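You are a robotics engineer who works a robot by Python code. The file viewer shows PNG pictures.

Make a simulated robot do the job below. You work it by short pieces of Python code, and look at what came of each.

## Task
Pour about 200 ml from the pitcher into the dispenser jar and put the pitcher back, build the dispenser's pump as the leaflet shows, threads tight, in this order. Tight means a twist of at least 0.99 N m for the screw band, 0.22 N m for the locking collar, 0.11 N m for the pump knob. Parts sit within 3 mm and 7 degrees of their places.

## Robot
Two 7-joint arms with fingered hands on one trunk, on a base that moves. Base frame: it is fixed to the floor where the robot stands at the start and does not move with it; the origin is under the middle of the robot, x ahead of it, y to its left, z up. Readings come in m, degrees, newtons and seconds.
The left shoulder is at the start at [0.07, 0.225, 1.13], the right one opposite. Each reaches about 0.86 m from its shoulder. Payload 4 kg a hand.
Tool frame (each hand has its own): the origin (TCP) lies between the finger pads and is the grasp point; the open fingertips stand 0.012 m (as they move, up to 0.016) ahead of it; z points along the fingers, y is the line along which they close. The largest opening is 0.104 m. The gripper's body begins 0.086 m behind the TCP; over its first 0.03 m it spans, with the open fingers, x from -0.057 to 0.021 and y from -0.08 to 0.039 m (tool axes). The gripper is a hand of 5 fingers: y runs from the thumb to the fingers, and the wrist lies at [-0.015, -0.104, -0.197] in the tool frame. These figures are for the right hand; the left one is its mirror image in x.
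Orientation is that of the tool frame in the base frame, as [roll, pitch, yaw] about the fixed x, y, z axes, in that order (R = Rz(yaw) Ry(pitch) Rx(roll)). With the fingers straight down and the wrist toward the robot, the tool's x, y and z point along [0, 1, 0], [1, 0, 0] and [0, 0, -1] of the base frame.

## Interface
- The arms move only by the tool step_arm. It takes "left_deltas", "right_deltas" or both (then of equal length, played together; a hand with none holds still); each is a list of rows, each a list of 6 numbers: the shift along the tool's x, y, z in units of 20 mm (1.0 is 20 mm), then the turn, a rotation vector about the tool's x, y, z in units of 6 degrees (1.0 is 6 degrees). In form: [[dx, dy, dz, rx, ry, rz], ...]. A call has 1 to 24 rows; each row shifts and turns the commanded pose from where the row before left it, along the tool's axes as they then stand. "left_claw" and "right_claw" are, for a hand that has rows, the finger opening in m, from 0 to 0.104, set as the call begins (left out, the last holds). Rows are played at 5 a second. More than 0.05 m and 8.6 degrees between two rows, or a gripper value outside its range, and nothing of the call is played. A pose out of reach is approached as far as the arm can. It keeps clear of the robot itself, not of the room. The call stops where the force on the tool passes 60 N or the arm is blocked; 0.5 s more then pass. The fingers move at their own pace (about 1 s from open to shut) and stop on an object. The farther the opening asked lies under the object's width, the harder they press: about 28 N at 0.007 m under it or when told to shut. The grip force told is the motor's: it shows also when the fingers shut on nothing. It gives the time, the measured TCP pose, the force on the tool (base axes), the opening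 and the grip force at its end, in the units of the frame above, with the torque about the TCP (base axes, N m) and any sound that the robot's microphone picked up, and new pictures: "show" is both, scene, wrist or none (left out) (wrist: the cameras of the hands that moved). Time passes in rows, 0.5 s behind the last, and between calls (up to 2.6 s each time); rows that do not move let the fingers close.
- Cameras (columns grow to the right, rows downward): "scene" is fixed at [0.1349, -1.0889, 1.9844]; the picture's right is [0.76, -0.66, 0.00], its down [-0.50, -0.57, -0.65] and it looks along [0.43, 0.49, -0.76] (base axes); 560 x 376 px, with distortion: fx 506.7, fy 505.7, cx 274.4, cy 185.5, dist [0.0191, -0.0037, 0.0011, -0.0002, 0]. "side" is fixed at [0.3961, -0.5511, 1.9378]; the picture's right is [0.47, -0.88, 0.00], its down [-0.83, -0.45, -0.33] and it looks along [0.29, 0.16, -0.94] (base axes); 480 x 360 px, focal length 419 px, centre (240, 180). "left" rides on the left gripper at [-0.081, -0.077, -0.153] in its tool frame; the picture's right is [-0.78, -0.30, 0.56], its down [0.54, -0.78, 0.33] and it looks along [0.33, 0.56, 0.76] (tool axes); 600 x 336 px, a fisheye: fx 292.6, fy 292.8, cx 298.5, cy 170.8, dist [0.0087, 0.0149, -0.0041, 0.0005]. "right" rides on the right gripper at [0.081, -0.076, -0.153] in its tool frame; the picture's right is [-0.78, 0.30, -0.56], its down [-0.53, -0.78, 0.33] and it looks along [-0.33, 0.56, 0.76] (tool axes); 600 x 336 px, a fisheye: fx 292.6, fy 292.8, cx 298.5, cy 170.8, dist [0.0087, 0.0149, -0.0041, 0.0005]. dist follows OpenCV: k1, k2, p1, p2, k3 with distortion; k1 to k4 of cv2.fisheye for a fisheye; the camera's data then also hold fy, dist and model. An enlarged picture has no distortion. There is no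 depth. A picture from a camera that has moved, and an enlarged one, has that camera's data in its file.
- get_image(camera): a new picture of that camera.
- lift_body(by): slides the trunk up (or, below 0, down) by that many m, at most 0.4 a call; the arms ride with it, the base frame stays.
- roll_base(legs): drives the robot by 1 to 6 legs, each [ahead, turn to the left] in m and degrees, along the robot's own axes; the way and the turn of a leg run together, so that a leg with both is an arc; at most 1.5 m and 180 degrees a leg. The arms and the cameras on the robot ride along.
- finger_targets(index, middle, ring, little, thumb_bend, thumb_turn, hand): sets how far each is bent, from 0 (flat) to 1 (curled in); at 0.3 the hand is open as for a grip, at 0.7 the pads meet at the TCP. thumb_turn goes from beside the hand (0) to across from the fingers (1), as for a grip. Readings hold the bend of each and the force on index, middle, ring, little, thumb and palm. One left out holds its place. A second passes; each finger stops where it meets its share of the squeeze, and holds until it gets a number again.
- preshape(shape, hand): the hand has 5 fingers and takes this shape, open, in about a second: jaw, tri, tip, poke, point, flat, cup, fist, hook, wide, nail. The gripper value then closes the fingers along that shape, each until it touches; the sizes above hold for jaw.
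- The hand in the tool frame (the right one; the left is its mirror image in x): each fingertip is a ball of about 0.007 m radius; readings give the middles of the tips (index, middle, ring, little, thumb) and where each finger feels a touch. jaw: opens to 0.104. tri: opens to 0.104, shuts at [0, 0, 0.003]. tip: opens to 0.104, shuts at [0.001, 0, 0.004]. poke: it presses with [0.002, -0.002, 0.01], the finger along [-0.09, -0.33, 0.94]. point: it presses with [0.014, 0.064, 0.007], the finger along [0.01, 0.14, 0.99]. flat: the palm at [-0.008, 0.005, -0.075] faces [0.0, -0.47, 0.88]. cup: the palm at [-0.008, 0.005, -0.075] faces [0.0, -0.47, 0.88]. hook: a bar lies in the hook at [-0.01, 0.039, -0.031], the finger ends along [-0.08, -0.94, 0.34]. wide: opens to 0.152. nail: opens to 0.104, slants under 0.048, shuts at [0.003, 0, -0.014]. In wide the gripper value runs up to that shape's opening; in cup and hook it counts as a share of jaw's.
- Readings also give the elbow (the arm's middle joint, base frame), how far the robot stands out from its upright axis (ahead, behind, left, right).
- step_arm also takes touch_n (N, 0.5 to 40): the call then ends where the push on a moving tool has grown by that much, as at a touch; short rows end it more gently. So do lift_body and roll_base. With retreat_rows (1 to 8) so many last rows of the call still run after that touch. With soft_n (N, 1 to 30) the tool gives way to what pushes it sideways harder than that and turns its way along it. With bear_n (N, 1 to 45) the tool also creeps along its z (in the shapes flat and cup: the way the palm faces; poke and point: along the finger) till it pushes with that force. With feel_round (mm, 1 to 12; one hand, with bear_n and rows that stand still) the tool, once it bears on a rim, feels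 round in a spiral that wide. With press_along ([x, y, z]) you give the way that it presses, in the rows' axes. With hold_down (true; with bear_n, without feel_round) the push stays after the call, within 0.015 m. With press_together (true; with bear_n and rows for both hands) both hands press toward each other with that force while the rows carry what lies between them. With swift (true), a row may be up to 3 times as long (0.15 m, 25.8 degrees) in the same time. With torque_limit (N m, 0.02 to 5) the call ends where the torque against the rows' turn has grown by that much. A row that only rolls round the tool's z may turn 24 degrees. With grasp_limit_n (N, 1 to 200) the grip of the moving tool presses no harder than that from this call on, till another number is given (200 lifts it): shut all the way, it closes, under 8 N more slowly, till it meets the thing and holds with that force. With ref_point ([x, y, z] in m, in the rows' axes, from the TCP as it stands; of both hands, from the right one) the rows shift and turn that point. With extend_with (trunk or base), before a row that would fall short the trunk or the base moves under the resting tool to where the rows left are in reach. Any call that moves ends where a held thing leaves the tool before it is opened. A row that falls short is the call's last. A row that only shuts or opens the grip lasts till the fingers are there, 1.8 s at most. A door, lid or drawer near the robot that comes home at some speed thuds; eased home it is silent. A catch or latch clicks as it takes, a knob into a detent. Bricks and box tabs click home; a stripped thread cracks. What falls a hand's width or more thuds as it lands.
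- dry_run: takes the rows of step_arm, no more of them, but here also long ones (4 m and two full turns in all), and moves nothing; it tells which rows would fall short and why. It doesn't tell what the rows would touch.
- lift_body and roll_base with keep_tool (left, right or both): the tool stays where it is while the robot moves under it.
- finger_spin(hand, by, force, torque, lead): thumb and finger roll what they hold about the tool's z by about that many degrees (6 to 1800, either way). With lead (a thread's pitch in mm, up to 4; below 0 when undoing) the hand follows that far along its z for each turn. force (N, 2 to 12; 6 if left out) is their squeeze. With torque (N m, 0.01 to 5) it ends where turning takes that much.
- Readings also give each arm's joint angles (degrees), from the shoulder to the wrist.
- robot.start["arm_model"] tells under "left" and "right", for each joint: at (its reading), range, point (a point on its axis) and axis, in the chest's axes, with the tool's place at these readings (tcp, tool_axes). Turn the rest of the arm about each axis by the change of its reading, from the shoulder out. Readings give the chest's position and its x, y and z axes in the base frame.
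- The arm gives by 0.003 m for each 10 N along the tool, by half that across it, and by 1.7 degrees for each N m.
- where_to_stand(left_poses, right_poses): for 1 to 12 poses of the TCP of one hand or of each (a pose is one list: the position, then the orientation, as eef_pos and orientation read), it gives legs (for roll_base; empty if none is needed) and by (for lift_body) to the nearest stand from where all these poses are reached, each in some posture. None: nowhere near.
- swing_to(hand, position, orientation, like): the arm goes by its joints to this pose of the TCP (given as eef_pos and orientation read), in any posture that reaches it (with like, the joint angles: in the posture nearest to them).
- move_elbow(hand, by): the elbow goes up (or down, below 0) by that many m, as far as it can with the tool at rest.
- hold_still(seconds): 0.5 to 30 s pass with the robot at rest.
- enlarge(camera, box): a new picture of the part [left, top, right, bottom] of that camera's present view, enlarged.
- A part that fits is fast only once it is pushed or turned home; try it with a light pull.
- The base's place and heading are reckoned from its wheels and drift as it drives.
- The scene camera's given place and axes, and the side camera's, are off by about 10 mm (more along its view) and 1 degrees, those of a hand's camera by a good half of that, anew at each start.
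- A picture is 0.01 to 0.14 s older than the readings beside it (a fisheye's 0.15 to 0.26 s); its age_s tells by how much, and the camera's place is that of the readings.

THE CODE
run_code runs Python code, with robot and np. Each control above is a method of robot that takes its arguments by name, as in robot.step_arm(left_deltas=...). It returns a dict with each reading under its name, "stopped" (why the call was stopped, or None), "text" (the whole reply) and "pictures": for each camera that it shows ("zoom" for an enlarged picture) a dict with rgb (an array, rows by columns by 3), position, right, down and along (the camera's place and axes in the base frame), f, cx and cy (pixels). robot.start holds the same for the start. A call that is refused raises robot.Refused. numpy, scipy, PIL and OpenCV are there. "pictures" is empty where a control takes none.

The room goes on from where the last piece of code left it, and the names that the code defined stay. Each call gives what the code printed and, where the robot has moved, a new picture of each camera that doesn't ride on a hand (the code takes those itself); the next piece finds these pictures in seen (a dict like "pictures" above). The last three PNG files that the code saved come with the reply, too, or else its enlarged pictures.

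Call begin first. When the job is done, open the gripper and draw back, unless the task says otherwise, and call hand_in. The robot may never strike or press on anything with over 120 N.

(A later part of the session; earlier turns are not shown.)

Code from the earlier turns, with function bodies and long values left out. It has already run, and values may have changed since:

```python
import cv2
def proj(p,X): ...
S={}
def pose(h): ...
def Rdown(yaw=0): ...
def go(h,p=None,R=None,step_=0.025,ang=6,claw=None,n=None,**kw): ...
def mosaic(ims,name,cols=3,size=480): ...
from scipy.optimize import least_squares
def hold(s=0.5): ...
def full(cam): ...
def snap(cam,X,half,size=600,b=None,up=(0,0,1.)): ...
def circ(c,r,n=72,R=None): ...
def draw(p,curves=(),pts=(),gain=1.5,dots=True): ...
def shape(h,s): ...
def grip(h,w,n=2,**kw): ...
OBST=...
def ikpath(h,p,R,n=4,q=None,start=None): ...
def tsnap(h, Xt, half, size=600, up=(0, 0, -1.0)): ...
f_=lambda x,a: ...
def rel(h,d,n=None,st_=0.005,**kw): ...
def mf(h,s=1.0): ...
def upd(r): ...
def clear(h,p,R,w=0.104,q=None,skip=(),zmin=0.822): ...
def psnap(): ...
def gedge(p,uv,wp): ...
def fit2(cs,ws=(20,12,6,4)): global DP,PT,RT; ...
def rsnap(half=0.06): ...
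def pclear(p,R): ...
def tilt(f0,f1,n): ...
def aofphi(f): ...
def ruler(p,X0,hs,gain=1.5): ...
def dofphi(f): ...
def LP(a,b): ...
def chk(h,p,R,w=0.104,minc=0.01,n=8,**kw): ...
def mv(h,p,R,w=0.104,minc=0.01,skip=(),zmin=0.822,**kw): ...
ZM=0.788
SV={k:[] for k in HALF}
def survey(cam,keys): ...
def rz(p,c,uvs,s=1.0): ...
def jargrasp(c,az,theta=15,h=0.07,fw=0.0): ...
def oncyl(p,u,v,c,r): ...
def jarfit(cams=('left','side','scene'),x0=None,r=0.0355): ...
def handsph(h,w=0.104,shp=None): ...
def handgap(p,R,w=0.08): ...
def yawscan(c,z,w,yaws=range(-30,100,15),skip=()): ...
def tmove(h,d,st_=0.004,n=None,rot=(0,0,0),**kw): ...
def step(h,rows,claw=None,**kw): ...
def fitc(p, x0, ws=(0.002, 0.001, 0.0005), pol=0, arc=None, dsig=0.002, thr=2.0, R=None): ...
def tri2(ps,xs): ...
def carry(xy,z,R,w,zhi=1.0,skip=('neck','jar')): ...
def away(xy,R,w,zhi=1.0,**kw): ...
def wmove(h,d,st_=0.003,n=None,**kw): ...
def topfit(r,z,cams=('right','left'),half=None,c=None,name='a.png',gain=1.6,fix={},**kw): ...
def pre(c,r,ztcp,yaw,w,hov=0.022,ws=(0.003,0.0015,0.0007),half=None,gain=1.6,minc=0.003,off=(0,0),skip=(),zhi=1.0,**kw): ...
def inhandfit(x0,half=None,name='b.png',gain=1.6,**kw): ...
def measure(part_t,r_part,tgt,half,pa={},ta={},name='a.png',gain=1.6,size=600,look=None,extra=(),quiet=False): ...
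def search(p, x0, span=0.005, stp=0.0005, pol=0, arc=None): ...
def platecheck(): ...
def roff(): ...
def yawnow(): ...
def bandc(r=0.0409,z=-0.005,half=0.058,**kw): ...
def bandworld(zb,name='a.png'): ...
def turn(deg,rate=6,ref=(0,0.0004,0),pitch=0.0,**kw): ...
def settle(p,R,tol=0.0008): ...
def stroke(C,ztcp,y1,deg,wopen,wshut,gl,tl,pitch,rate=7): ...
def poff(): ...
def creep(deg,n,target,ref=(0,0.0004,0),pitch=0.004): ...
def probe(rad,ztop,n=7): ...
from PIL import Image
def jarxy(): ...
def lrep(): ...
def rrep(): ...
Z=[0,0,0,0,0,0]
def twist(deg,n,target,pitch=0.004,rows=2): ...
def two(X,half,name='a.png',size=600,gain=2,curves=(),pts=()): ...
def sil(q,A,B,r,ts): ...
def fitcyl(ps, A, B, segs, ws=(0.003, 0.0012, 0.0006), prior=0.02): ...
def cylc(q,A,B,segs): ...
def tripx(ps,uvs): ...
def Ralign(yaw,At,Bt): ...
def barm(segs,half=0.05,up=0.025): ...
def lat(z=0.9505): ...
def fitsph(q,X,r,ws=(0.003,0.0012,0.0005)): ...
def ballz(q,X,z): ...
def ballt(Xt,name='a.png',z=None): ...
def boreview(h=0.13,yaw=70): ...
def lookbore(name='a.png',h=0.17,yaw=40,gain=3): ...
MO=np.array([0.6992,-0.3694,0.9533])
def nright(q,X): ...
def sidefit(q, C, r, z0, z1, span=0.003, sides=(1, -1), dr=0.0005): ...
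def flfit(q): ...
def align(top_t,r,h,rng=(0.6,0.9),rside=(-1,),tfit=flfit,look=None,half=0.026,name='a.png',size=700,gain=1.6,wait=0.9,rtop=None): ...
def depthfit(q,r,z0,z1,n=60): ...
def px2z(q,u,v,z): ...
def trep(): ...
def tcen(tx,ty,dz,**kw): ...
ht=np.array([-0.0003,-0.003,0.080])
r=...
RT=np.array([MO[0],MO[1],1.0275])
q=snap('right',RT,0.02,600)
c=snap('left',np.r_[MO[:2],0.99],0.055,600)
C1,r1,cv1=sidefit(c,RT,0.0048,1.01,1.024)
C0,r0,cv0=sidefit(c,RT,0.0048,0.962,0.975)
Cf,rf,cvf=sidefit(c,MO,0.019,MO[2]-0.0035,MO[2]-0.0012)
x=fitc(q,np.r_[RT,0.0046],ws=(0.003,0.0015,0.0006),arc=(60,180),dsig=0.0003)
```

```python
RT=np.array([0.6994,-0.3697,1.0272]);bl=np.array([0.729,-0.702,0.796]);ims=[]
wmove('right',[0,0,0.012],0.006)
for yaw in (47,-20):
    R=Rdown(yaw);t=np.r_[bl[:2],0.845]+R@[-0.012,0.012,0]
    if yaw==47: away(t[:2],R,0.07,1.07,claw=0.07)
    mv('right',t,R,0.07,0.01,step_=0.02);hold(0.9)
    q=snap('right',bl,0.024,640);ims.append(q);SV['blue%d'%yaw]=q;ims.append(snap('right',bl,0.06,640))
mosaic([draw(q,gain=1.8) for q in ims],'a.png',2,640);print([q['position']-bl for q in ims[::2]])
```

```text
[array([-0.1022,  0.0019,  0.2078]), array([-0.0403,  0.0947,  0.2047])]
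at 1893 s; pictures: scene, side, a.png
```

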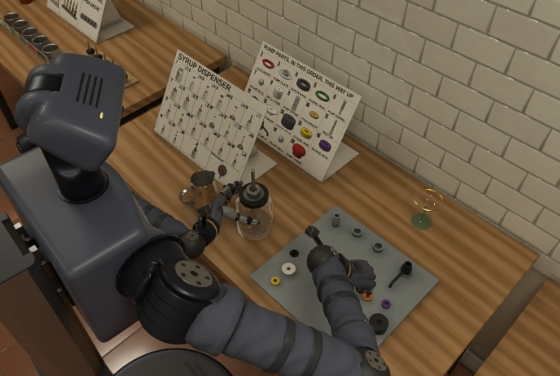

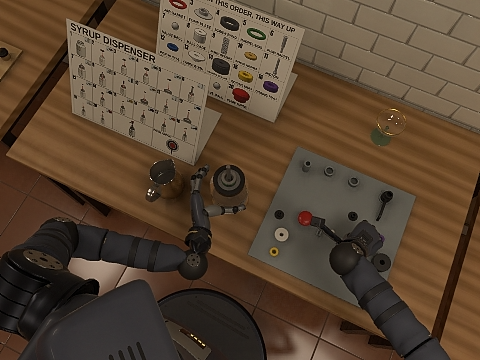

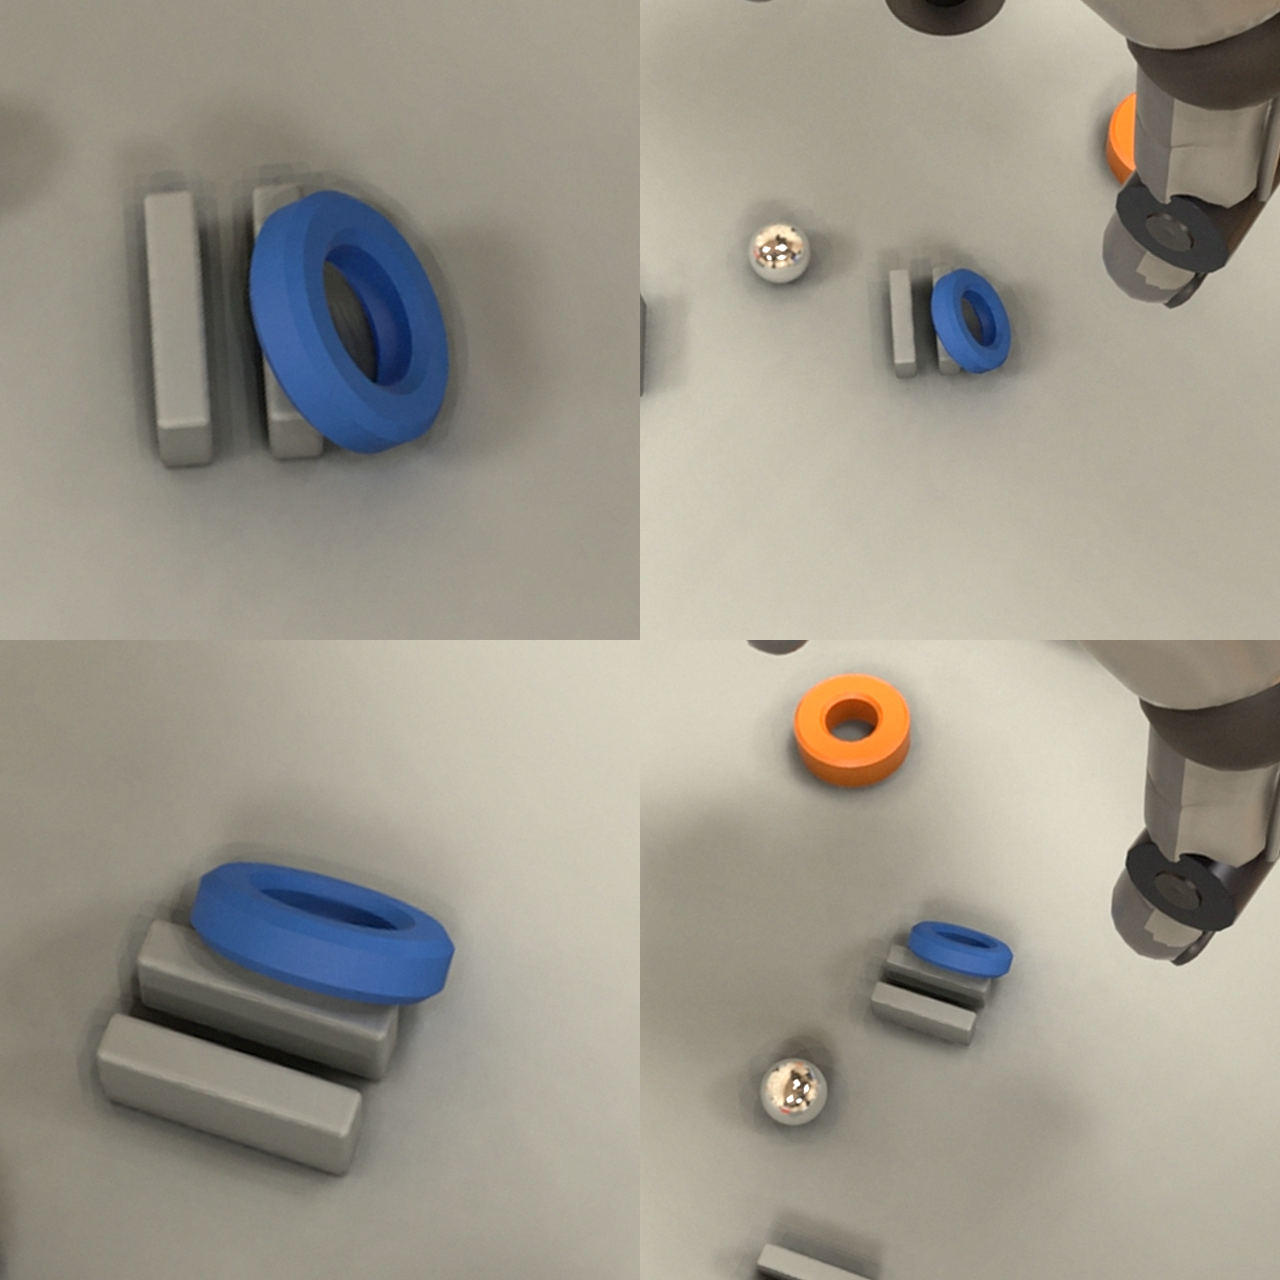

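```python
def ringpts(c,n,r,k=60):
    n=np.asarray(n,float)/np.linalg.norm(n);e1=np.cross(n,[0,1,0.1]);e1/=np.linalg.norm(e1);e2=np.cross(n,e1);a=np.linspace(0,2*np.pi,k,endpoint=False)
    return np.asarray(c)+r*(np.cos(a)[:,None]*e1+np.sin(a)[:,None]*e2)
def ringmask(q,c,n,ro,t,ch=0.0008):
    n=np.asarray(n)/np.linalg.norm(n);P=np.vstack([ringpts(c+n*s*(t/2-k),n,ro-(ch-k)) for s in(1,-1) for k in(0,ch)]);return cv2.convexHull(proj(q,P).astype(np.float32))
def fitring(qs,masks,c,n,ro,t):
    cs=[]
    for m in masks:
        k=max(cv2.findContours(m.astype(np.uint8),cv2.RETR_EXTERNAL,cv2.CHAIN_APPROX_NONE)[0],key=len)[::6,0].astype(float);cs.append(k)
    def res(x):
        nn=np.r_[x[3],x[4],1];out=[]
        for q,k in zip(qs,cs):
            H=ringmask(q,x[:3],nn,x[5],x[6]);out+=[cv2.pointPolygonTest(H,(float(u),float(v)),True) for u,v in k]
        return np.r_[out,(x[5]-ro)/0.0001,(x[6]-t)/0.0002]
    s=least_squares(res,np.r_[c,n[0]/n[2],n[1]/n[2],ro,t],x_scale=[1e-3]*3+[.1,.1,1e-3,1e-3],diff_step=None,loss='soft_l1',jac=lambda x:np.stack([(res(x+e)-res(x-e))/(2*e.max()) for e in np.diag([1e-4]*3+[.01,.01,1e-4,1e-4])],1))
    nn=np.r_[s.x[3:5],1];nn/=np.linalg.norm(nn);return s.x[:3],nn,s.x[5],s.x[6],np.median(np.abs(s.fun))
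def bluem(q): a=q['rgb'].astype(float);return cv2.GaussianBlur(a[...,2]-a[...,0],(0,0),1.2)>14
qs=[SV['blue47'],SV['blue-20']];c,n,ro,t,e=fitring(qs,[bluem(q) for q in qs],np.array([0.729,-0.703,0.796]),[0,-0.7,0.7],0.0098,0.0045);print(c,n,ro,t,e,np.degrees(np.arccos(n[2])))
rail=[tripx(qs,[(253,187),(215,930-640)]),tripx(qs,[(150,193),(120,1015-640)]),tripx(qs,[(160,428),(340,1135-640)])];print(rail)
mosaic([draw(q,[ringpts(c+n*t/2,n,ro-0.0008),ringpts(c,n,ro)],rail,gain=1.8) for q in qs],'a.png',2,640)
```

```text
[ 0.7291 -0.7043  0.7957] [ 0.043  -0.7783  0.6264] 0.009883702059201882 0.00471533460089827 1.1089919996071906 51.2166711744931
[array([ 0.7352, -0.6971,  0.8051]), array([ 0.7391, -0.6899,  0.7995]), array([ 0.722 , -0.6902,  0.7932])]
at 1893 s; pictures: a.png
```

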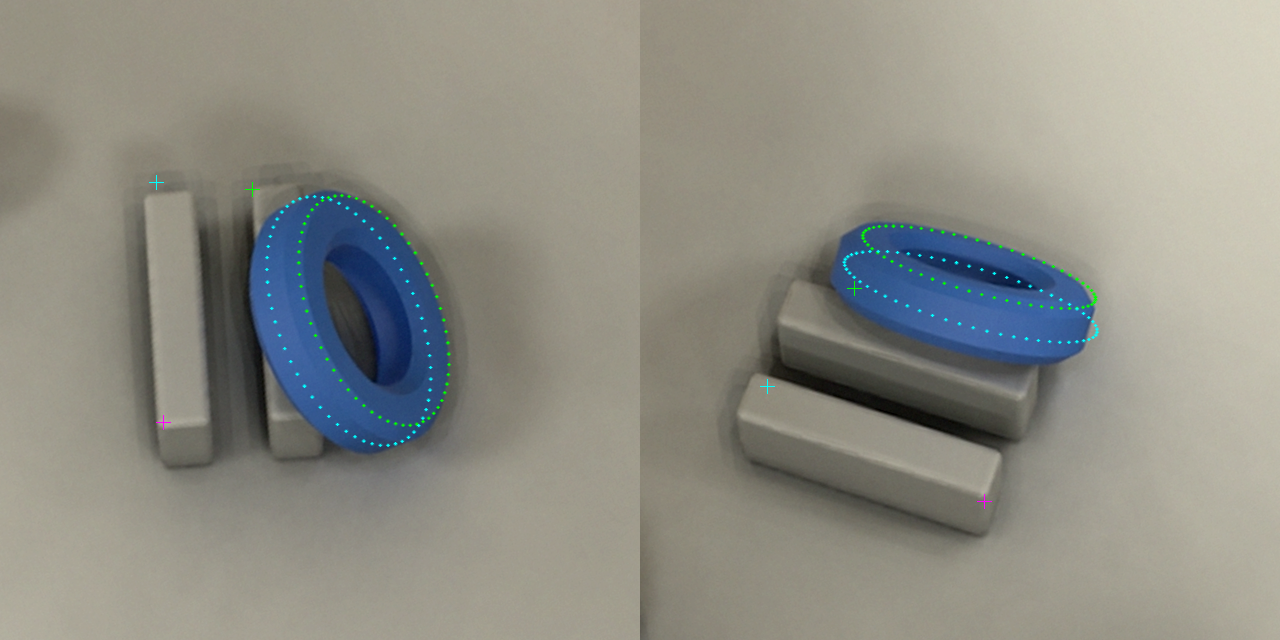

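```python
q=SV['blue47'];q2=SV['blue-20']
for nm,(qq,u,v) in {'nearrail base -x,-y':(q,322,455),'nearrail base -x,+y':(q,272,458),'farrail base -x,-y':(q,212,462),'farrail base -x,+y':(q,165,466)}.items(): print(nm,px2z(qq,u,v,ZM))
for z in (0.793,0.794,0.795,0.796): print(z,'farrail top -x,+y',px2z(q,158,424,z),'nearrail top +x,-y',px2z(q,300,184,z),'| view2 far top +x,+y',px2z(q2,98,1053-640,z),'view1',px2z(q,145,195,z))
print('view2 base',px2z(q2,103,1095-640,ZM),px2z(q2,343,1174-640,ZM))
shape('right','tip');grip('right',0.036,2)
for y in (0,5,10): print(y,clear('right',np.r_[c[:2],ZM+0.0125],Rdown(y),0.036,skip=('blue',),zmin=0.7),ikpath('right',np.r_[c[:2],ZM+0.0125],Rdown(y),3))
```

```text
nearrail base -x,-y [ 0.7214 -0.7021  0.788 ]
nearrail base -x,+y [ 0.7212 -0.6982  0.788 ]
farrail base -x,-y [ 0.721  -0.6937  0.788 ]
farrail base -x,+y [ 0.7207 -0.6901  0.788 ]
0.793 farrail top -x,+y [ 0.722  -0.6898  0.793 ] nearrail top +x,-y [ 0.7422 -0.7007  0.793 ] | view2 far top +x,+y [ 0.7418 -0.6897  0.793 ] view1 [ 0.7415 -0.6887  0.793 ]
0.794 farrail top -x,+y [ 0.7215 -0.6898  0.794 ] nearrail top +x,-y [ 0.7417 -0.7007  0.794 ] | view2 far top +x,+y [ 0.7415 -0.6893  0.794 ] view1 [ 0.7409 -0.6887  0.794 ]
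0.795 farrail top -x,+y [ 0.7211 -0.6899  0.795 ] nearrail top +x,-y [ 0.7411 -0.7007  0.795 ] | view2 far top +x,+y [ 0.7413 -0.6889  0.795 ] view1 [ 0.7404 -0.6888  0.795 ]
0.796 farrail top -x,+y [ 0.7206 -0.6899  0.796 ] nearrail top +x,-y [ 0.7406 -0.7007  0.796 ] | view2 far top +x,+y [ 0.741  -0.6885  0.796 ] view1 [ 0.7399 -0.6888  0.796 ]
view2 base [ 0.7412 -0.6886  0.788 ] [ 0.7219 -0.6898  0.788 ]
0 (0.024, 'ballB') (array([ 49.9508,  50.9587, -90.0254, 101.2534,  16.6316, -51.4788,  79.4914]), np.float64(1.2160876593375455e-05))
5 (0.022, 'ballB') (array([ 50.9812,  51.9229, -91.2099, 100.8207,  18.0117, -47.0577,  74.9939]), np.float64(1.7142646029520128e-05))
10 (0.02, 'ballB') (array([ 52.2745,  52.7415, -92.6679, 100.1968,  19.9012, -42.614 ,  70.1762]), np.float64(2.3985300278348256e-05))
at 1896 s; pictures: scene, side
```

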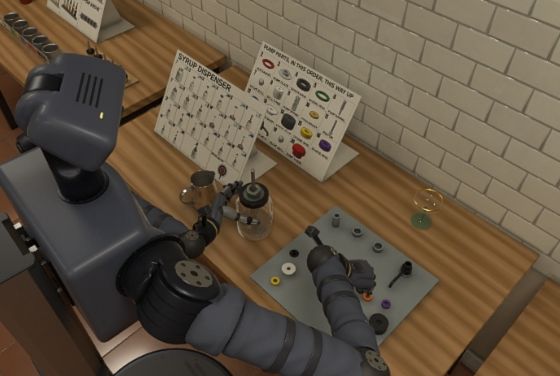

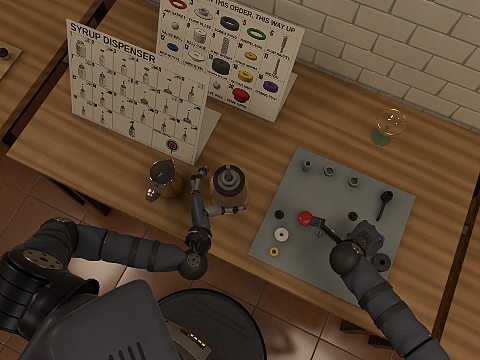

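```python
R=Rdown(2);tg=np.array([0.7306,-0.7050,ZM+0.0135])-R@[0.0005,-0.001,0]
mv('right',tg+[0,0,0.02],R,0.036,0.004,skip=('blue',),zmin=0.7,step_=0.01);hold(0.9)
def bluet(name='a.png',c0=c,n0=n):
    b=full('right');p,R=b['tool'];q=snap('right',c0,0.03,640,b);m=bluem(q)
    k=max(cv2.findContours(m.astype(np.uint8),cv2.RETR_EXTERNAL,cv2.CHAIN_APPROX_NONE)[0],key=len)[::6,0].astype(float)
    f=lambda x:np.array([cv2.pointPolygonTest(ringmask(q,np.r_[x,c0[2]],n0,0.0099,0.0047),(float(u),float(v)),True) for u,v in k])
    s=least_squares(f,c0[:2],loss='cauchy',x_scale=1e-3,jac=lambda x:np.stack([(f(x+e)-f(x-e))/2e-4 for e in np.eye(2)*1e-4],1));C=np.r_[s.x,c0[2]]
    print('seal',C,'in tool',R.T@(C-p),np.median(np.abs(s.fun)));Image.fromarray(draw(q,[ringpts(C,n0,0.0099)],p+np.array(S['right_fingertips'])@R.T,gain=1.8)).save(name);return R.T@(C-p)
c=np.array([0.7291,-0.7043,0.7962]);xt=bluet('b.png',c)
p,R=pose('right');r=tmove('right',[xt[0]-0.001,xt[1]+0.0025,p[2]-(ZM+0.0135)],0.003,touch_n=1.5);hold(0.9);xt=bluet('a.png',c);print(S['right_eef_pos'],S['right_mean force'])
```

```text
seal [ 0.7291 -0.7041  0.7962] in tool [ 0.002  -0.0024  0.0262] 0.3411370965618168
seal [ 0.7298 -0.7045  0.7962] in tool [ 0.0006 -0.0024  0.0038] 0.3830824585305479
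[0.7315, -0.7043, 0.8003] [-0.3, -0.05, -0.01]
at 1901 s; pictures: scene, side, b.png, a.png
```

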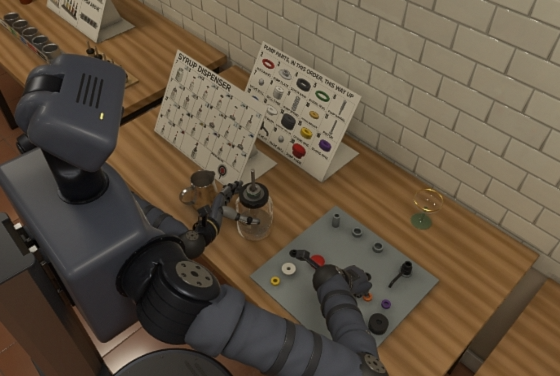

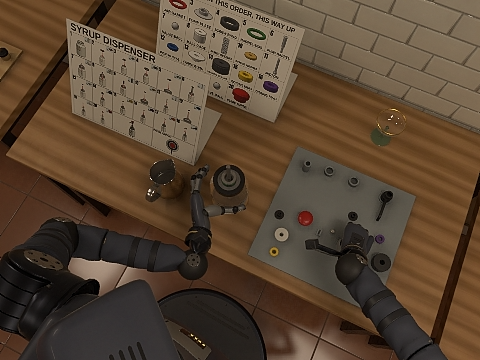

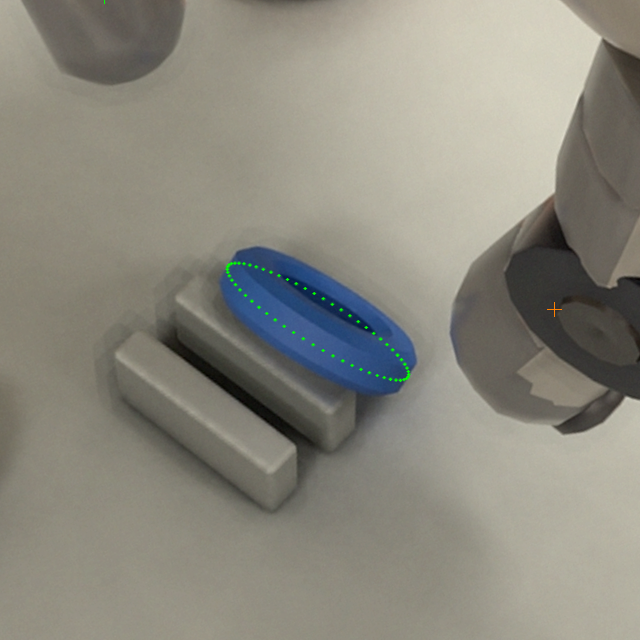

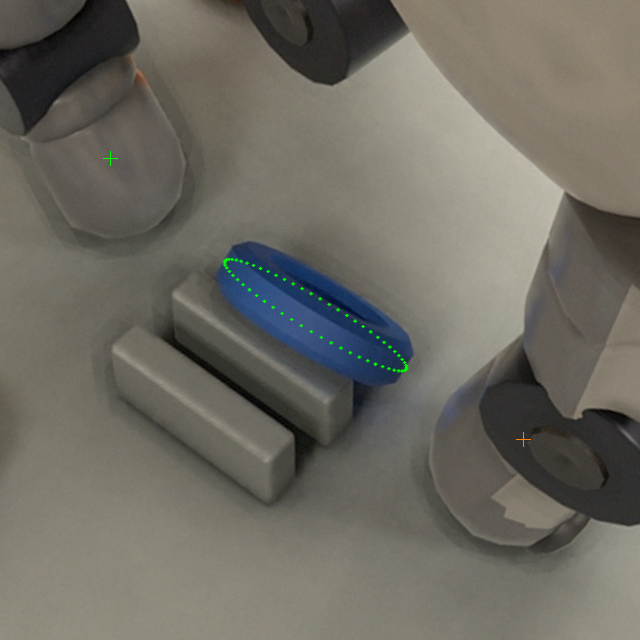

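```python
grip('right',0.0,7,grasp_limit_n=3);hold(0.5);rrep();print(S.get('right_touch'))
wmove('right',[0,-0.003,0.003],0.0015,touch_n=3);hold(0.8);rrep();print(S.get('right_touch'))
q=tsnap('right',[0,0,0.004],0.03,640);Image.fromarray(draw(q,gain=1.8)).save('a.png')
```

```text
yaw 1.5 z 0.8006 w 0.0162 gf 3.1 ff [4.2, 0.0, 0.0, 0.0, 1.9, 0.0] F [1.6, -0.4, 1.4] M [-0.01, -0.04, 0.0] | LM [0.03, 0.01, 0.0] Lff [0.0, 0.0, 0.0, 0.1, 0.1, 0.1]
[[0.0021, 0.0121, 0.0071], None, None, None, [0.0004, -0.009, 0.0029]]
yaw 1.6 z 0.8037 w 0.0163 gf 3.4 ff [2.4, 0.0, 0.0, 0.1, 2.5, 0.0] F [-0.8, -0.3, 0.6] M [0.02, 0.01, -0.01] | LM [0.01, 0.02, 0.0] Lff [0.1, 0.1, 0.0, 0.0, 0.0, 0.1]
[[0.0009, 0.0087, 0.0056], None, None, None, [-0.0003, -0.0097, 0.0041]]
at 1906 s; pictures: scene, side, a.png
```

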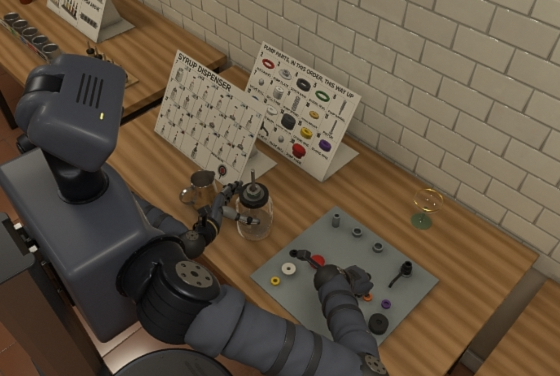

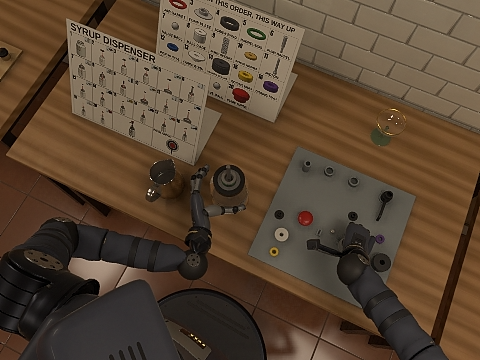

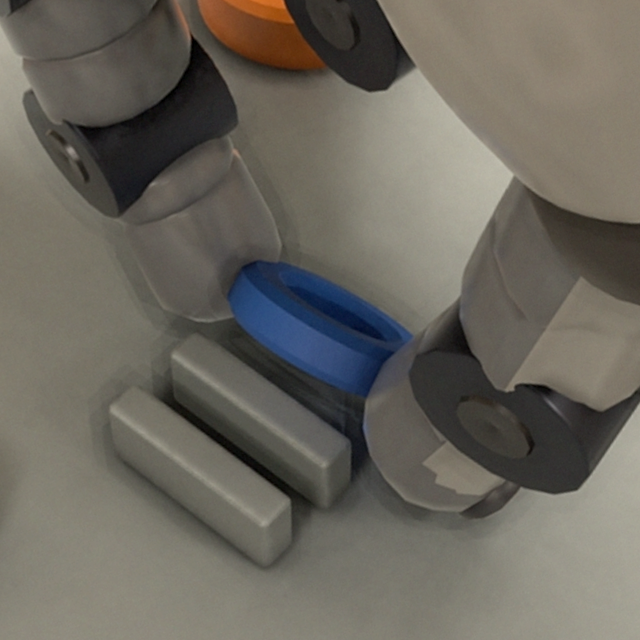

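```python
wmove('right',[-0.004,-0.012,0.004],0.004,touch_n=2);p,R=pose('right');go('right',[0.685,-0.735,0.8075],R,0.008,touch_n=2)
r=wmove('right',[0,0,-0.0075],0.001,touch_n=1.2);print(S['right_eef_pos'])
grip('right',0.034,3);wmove('right',[0,0,0.02],0.005);hold(0.8)
p,R=pose('right');q=snap('right',np.r_[p[:2],0.79],0.03,640);Image.fromarray(draw(q,gain=1.8)).save('a.png')
```

```text
[0.6839, -0.7347, 0.7999]
at 1915 s; pictures: scene, side, a.png
```

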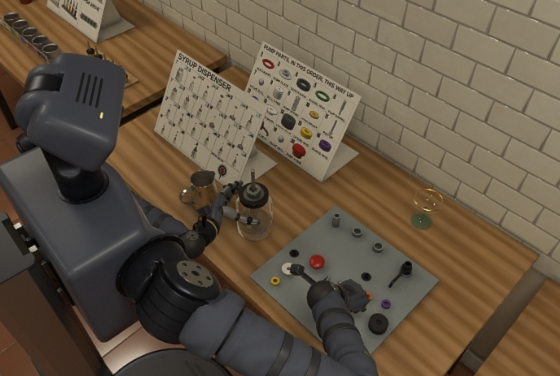

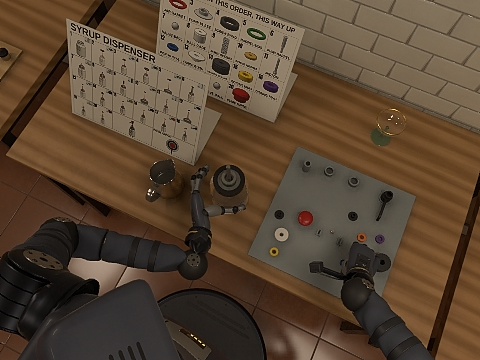

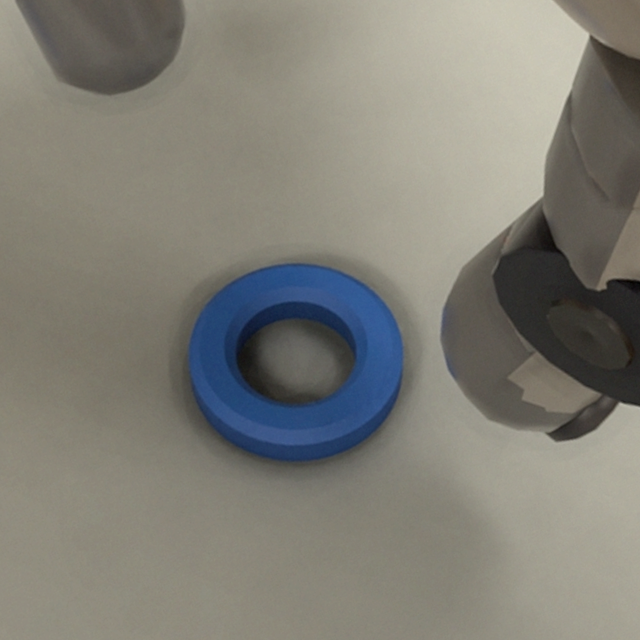

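```python
b0=px2z(q,296,345,0.793);x=fitc(q,np.r_[b0,0.0095],ws=(0.002,0.001,0.0005),dsig=0.0003,arc=(75,180));print(x);bl=x[0][:3]
del OBST['blue'];OBST['rail']=(0.731,-0.696,0.013,0.7955)
wmove('right',[0,0,0.04],0.01);shape('right','nail');grip('right',0.03,2);yawscan(bl,ZM-0.005,0.03,range(50,111,10))
d=pre(bl,0.0097,ZM-0.002,72,0.03,hov=0.02,off=(0.002,0.0003),gain=1.8,zhi=0.87,half=0.03,arc=(75,180));print(d,S['right_joint angles'])
```

```text
(array([ 0.6827, -0.7308,  0.7929,  0.0095]), 0.07, 53)
[(50, 0.007, 'rail'), (60, 0.011, 'rail'), (70, 0.016, 'rail'), (80, 0.014, 'rail'), (90, 0.013, 'rail'), (100, 0.013, 'rail'), (110, 0.013, 'rail')]
every row is in reach (0.017, 'rail')
seen [ 0.6828 -0.7316  0.7928] 0.03 62 in tool [ 0.0024 -0.0017  0.0143]
[ 0.0004 -0.001   0.0211] [64.1, 58.1, -104.1, 89.5, 117.0, -29.4, -67.3]
at 1925 s; pictures: scene, side, a.png
```

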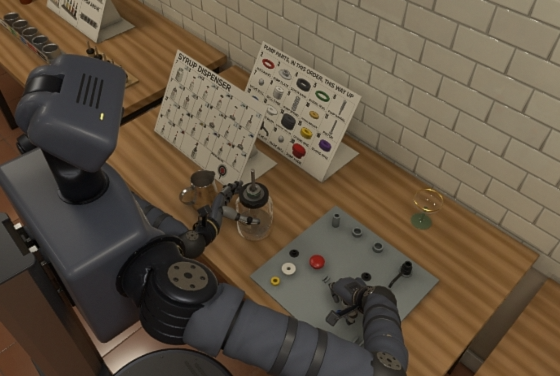

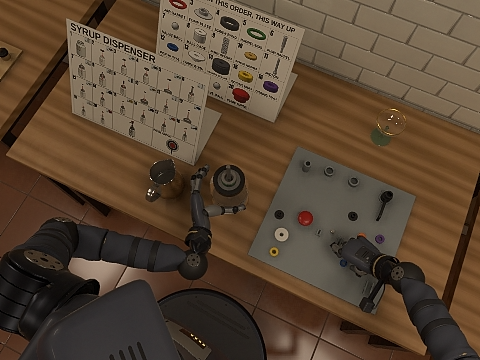

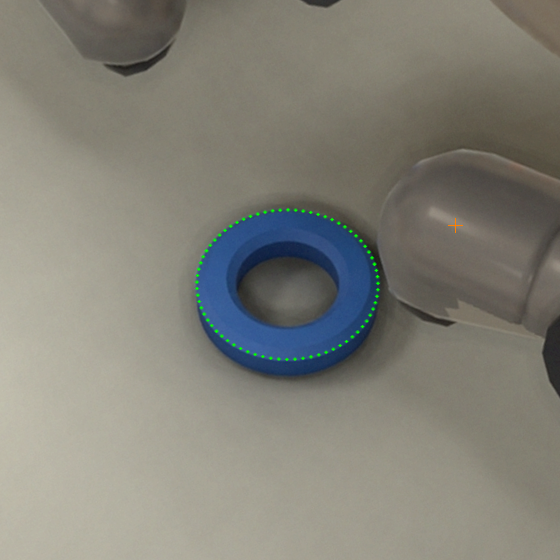

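```python
r=tmove('right',d,0.004,touch_n=2)
x=inhandfit([0.002,-0.0007,-0.006,0.0097],name=None,dsig=0.0003,ws=(0.002,0.001,0.0005),arc=(75,180));print(S['right_eef_pos'],S['right_mean force'])
if np.linalg.norm(x[:2]-[0.002,-0.0007])>0.0008: tmove('right',np.r_[x[:2]-[0.002,-0.0007],0],n=1)
step('right',[Z]*6,bear_n=3);print(S['right_eef_pos'],S['right_wrist_force'],S['right_finger forces'])
step('right',[Z]*6,0.0,bear_n=3,grasp_limit_n=5);rrep();print(S.get('right_touch'),S['right_fingertips'])
x=inhandfit([0.002,-0.0007,-0.0098,0.0097],name='b.png',gain=1.8,dsig=0.0005,arc=(75,180))
tmove('right',[0,0,-0.010],0.005);x=inhandfit(x,name='a.png',gain=1.8,dsig=0.0005,arc=(75,180));rrep();print(S.get('right_touch'))
```

```text
in hand [ 0.0017  0.0001 -0.0066  0.0097] 0.04 66
[0.6835, -0.732, 0.7852] [0.16, 0.09, -0.02]
[0.684, -0.7315, 0.7815] [-1.4, 0.2, 1.7] [2.0, 0.1, 0.0, 0.0, 0.2, 0.0]
yaw 71.8 z 0.7813 w 0.0141 gf 5.0 ff [5.7, 0.1, 0.1, 0.0, 6.0, 0.1] F [0.4, -1.0, 3.8] M [0.05, -0.01, -0.03] | LM [0.01, -0.03, 0.01] Lff [0.1, 0.0, 0.1, 0.0, 0.1, 0.0]
[[0.002, 0.01, -0.0084], None, None, None, [0.0024, -0.0106, -0.0096]] [[0.0036, 0.0139, -0.014], [-0.0084, -0.0043, -0.0526], [-0.0251, -0.0068, -0.0609], [-0.0363, -0.0073, -0.0657], [0.0034, -0.0158, -0.0148]]
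in hand [ 0.0015 -0.0012 -0.0099  0.0097] 0.04 37
in hand [ 0.0016 -0.0013 -0.0097  0.0097] 0.03 38
yaw 71.8 z 0.7894 w 0.0133 gf 5.2 ff [4.2, 0.0, 0.0, 0.0, 5.2, 0.0] F [0.2, 0.3, 0.4] M [0.01, 0.04, 0.02] | LM [0.01, 0.0, 0.01] Lff [0.0, 0.1, 0.1, 0.1, 0.1, 0.1]
[[0.0007, 0.0091, -0.0088], None, None, None, [0.0013, -0.0114, -0.0093]]
at 1934 s; pictures: scene, side, b.png, a.png
```

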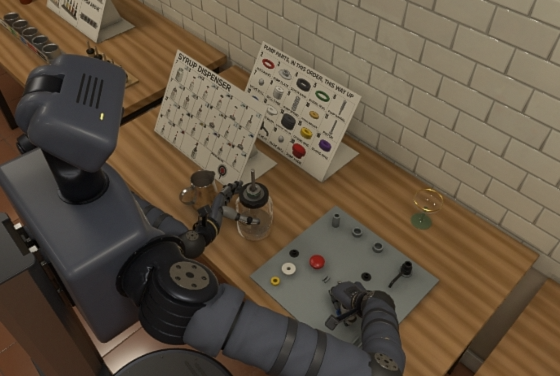

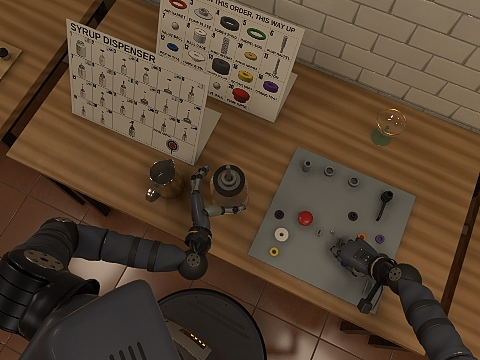

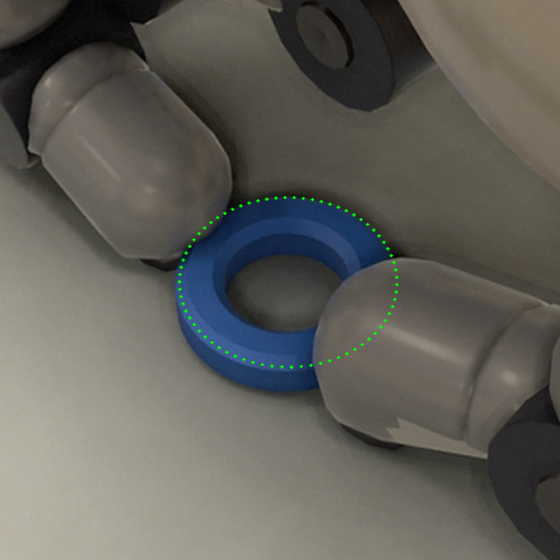

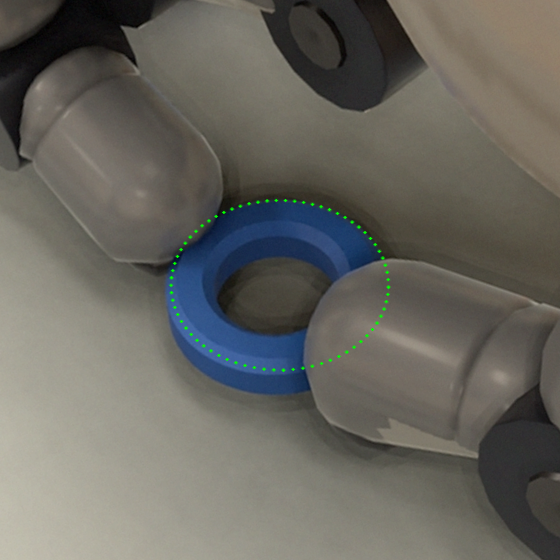

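```python
def rodfit(q,z0=-0.024,z1=-0.012):
    if q['cam']=='left': z0,z1=-0.012,-0.003
    C,rr,cv=sidefit(q,RT,0.0049,RT[2]+z0,RT[2]+z1,span=0.003,dr=0.0002);return np.r_[C,RT[2]],round(rr,4),cv
def torod(pt,zb,yaw=100,w=0.02,gap=0.004):
    R=Rdown(yaw);z=RT[2]+gap+zb;p,R0=pose('right');xy=RT[:2]-(R@np.r_[pt[:2],0])[:2]
    go('right',[p[0],p[1],z+0.018],R0,0.016);mv('right',np.r_[xy,z+0.018],R,w,0.012,skip=('rod',),step_=0.016,ang=4);return go('right',np.r_[xy,z],R,0.005,touch_n=2)
pt=np.array([0.0017,-0.001,-0.0097]);torod(pt,-0.005)
d=align(pt,0.0097,0.0045,rng=(0.2,0.6),rtop=0.0097,tfit=rodfit,half=0.022);rrep()
```

```text
right-only offset mm [ 1.3 -0.2] dz 10.1
right side off 1.16 (0.09, 38) 0.005 [ 0.6997 -0.3699  1.0272]
left side off 0.43 0.0094 0.0049 [ 0.6994 -0.3694  1.0272]
offset mm [ 1.24 -0.26] tcp [ 0.7018 -0.3684  1.0276]
yaw 100.1 z 1.0281 w 0.0127 gf 4.9 ff [4.3, 0.0, 0.0, 0.1, 4.4, 0.0] F [-0.5, -0.7, 0.0] M [-0.03, 0.0, -0.01] | LM [-0.02, 0.0, 0.0] Lff [0.1, 0.0, 0.1, 0.1, 0.1, 0.0]
at 1945 s; pictures: scene, side, a.png
```

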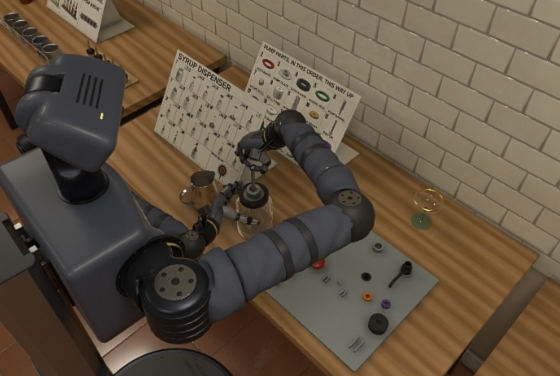

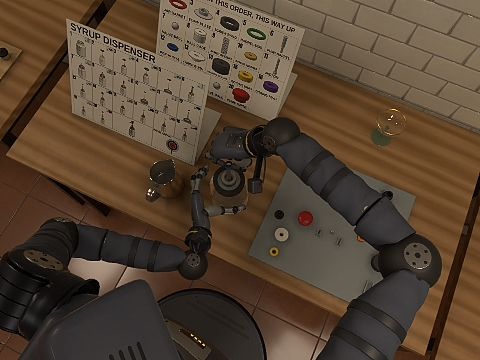

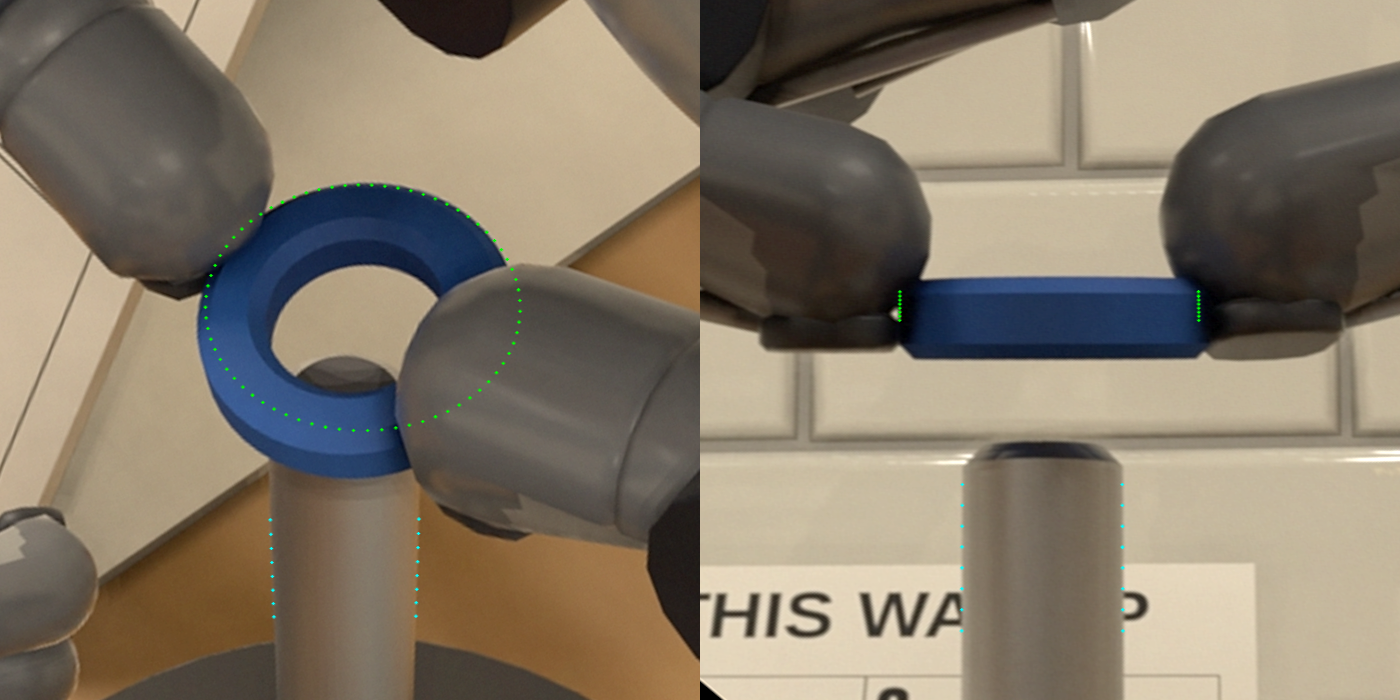

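```python
wmove('right',[-0.0004,0.0007,-0.0035],0.002)
d=align(pt,0.0097,0.0045,rng=(0.2,0.6),rtop=0.0097,tfit=rodfit,half=0.022,name='b.png')
r=wmove('right',[0,0,-0.009],0.0007,touch_n=1.2);print(mf('right',0.7),S['right_eef_pos']);two(RT-[0,0,0.003],0.022,size=700,gain=1.6);rrep()
```

```text
right-only offset mm [1.5 0.5] dz 6.9
right side off 0.89 (0.08, 33) 0.005 [ 0.6996 -0.3698  1.0272]
left side off -0.41 0.0094 0.0049 [ 0.6993 -0.3693  1.0272]
offset mm [1.58 0.63] tcp [ 0.7017 -0.3676  1.0244]
[-0.03 -0.06 -0.14] [0.7015, -0.3681, 1.0155]
yaw 100.1 z 1.0155 w 0.0133 gf 4.8 ff [5.1, 0.0, 0.0, 0.0, 5.2, 0.0] F [0.6, -0.1, -0.7] M [-0.02, -0.04, 0.0] | LM [0.03, 0.04, 0.03] Lff [0.0, 0.0, 0.0, 0.0, 0.0, 0.0]
at 1950 s; pictures: scene, side, b.png, a.png
```

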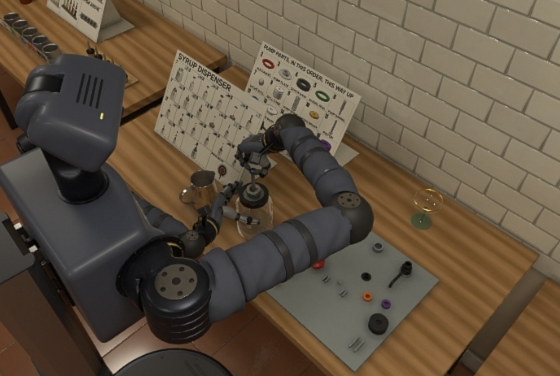

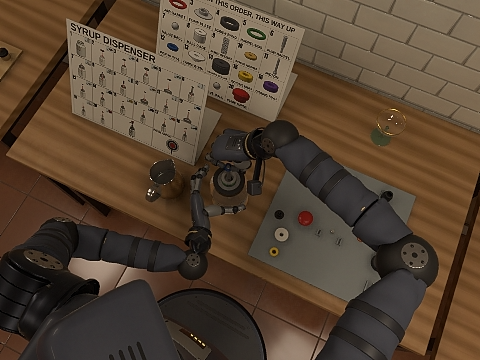

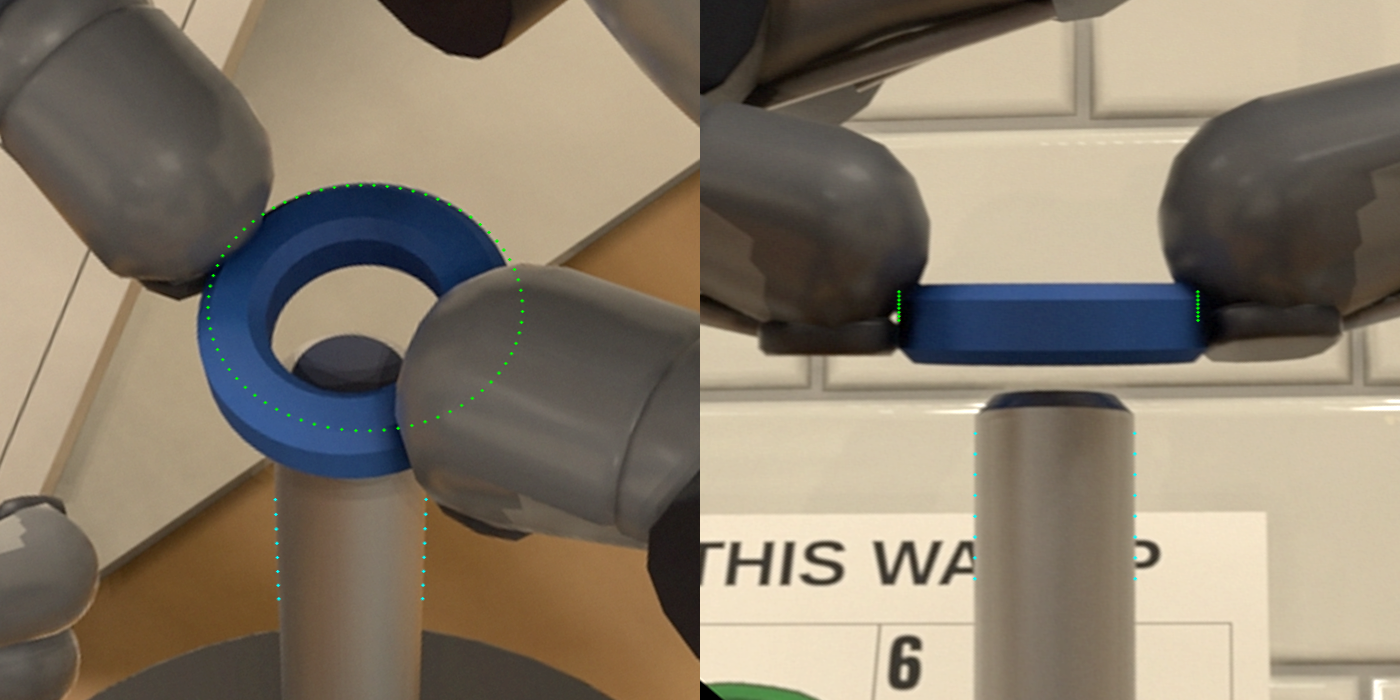

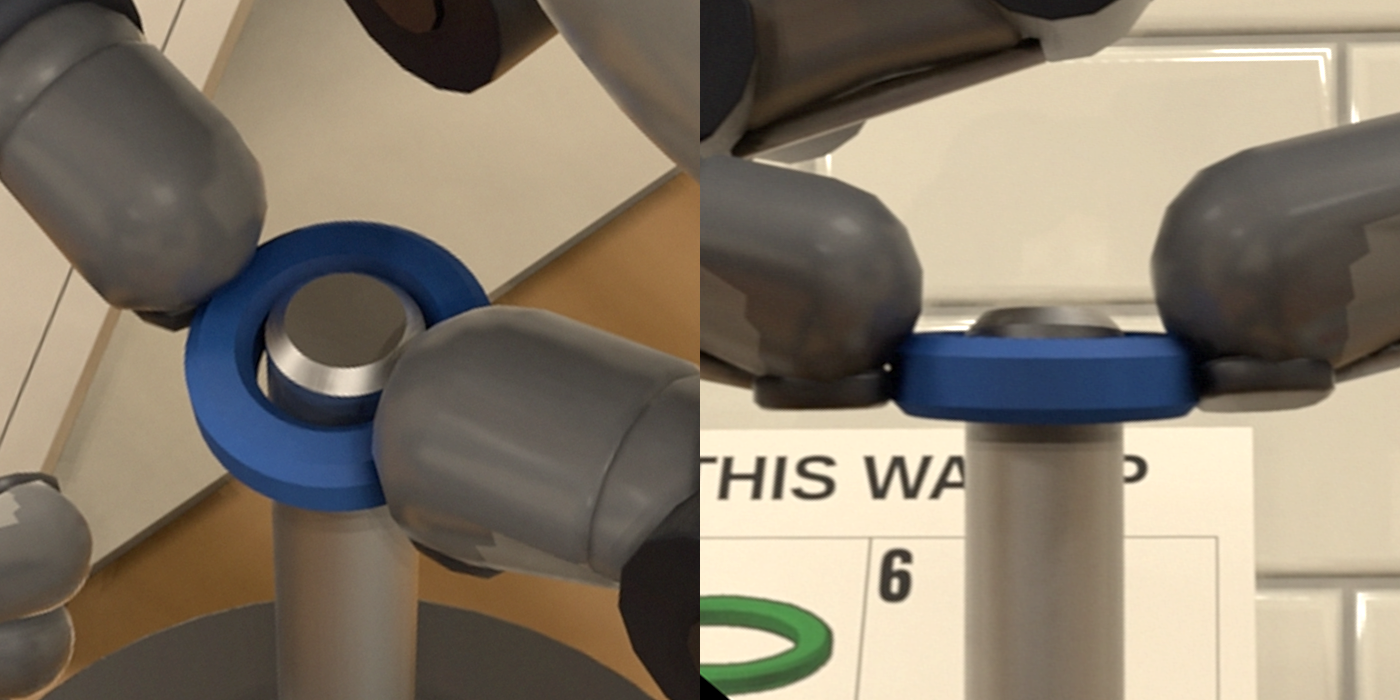

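```python
r=wmove('right',[0,0,-0.008],0.001,touch_n=1.2);r=grip('right',0.036,3);print([l for l in r['text'].split('\n') if 'hear' in l.lower()]);wmove('right',[0,0,0.035],0.005,touch_n=2);hold(0.8)
ps=[snap('right',MO-[0,0,0.003],0.024,700),snap('left',MO+[0,0,0.0],0.024,700)];mosaic([draw(q,gain=1.8) for q in ps],'a.png',2,700)
```

```text
[]
at 1957 s; pictures: scene, side, a.png
```

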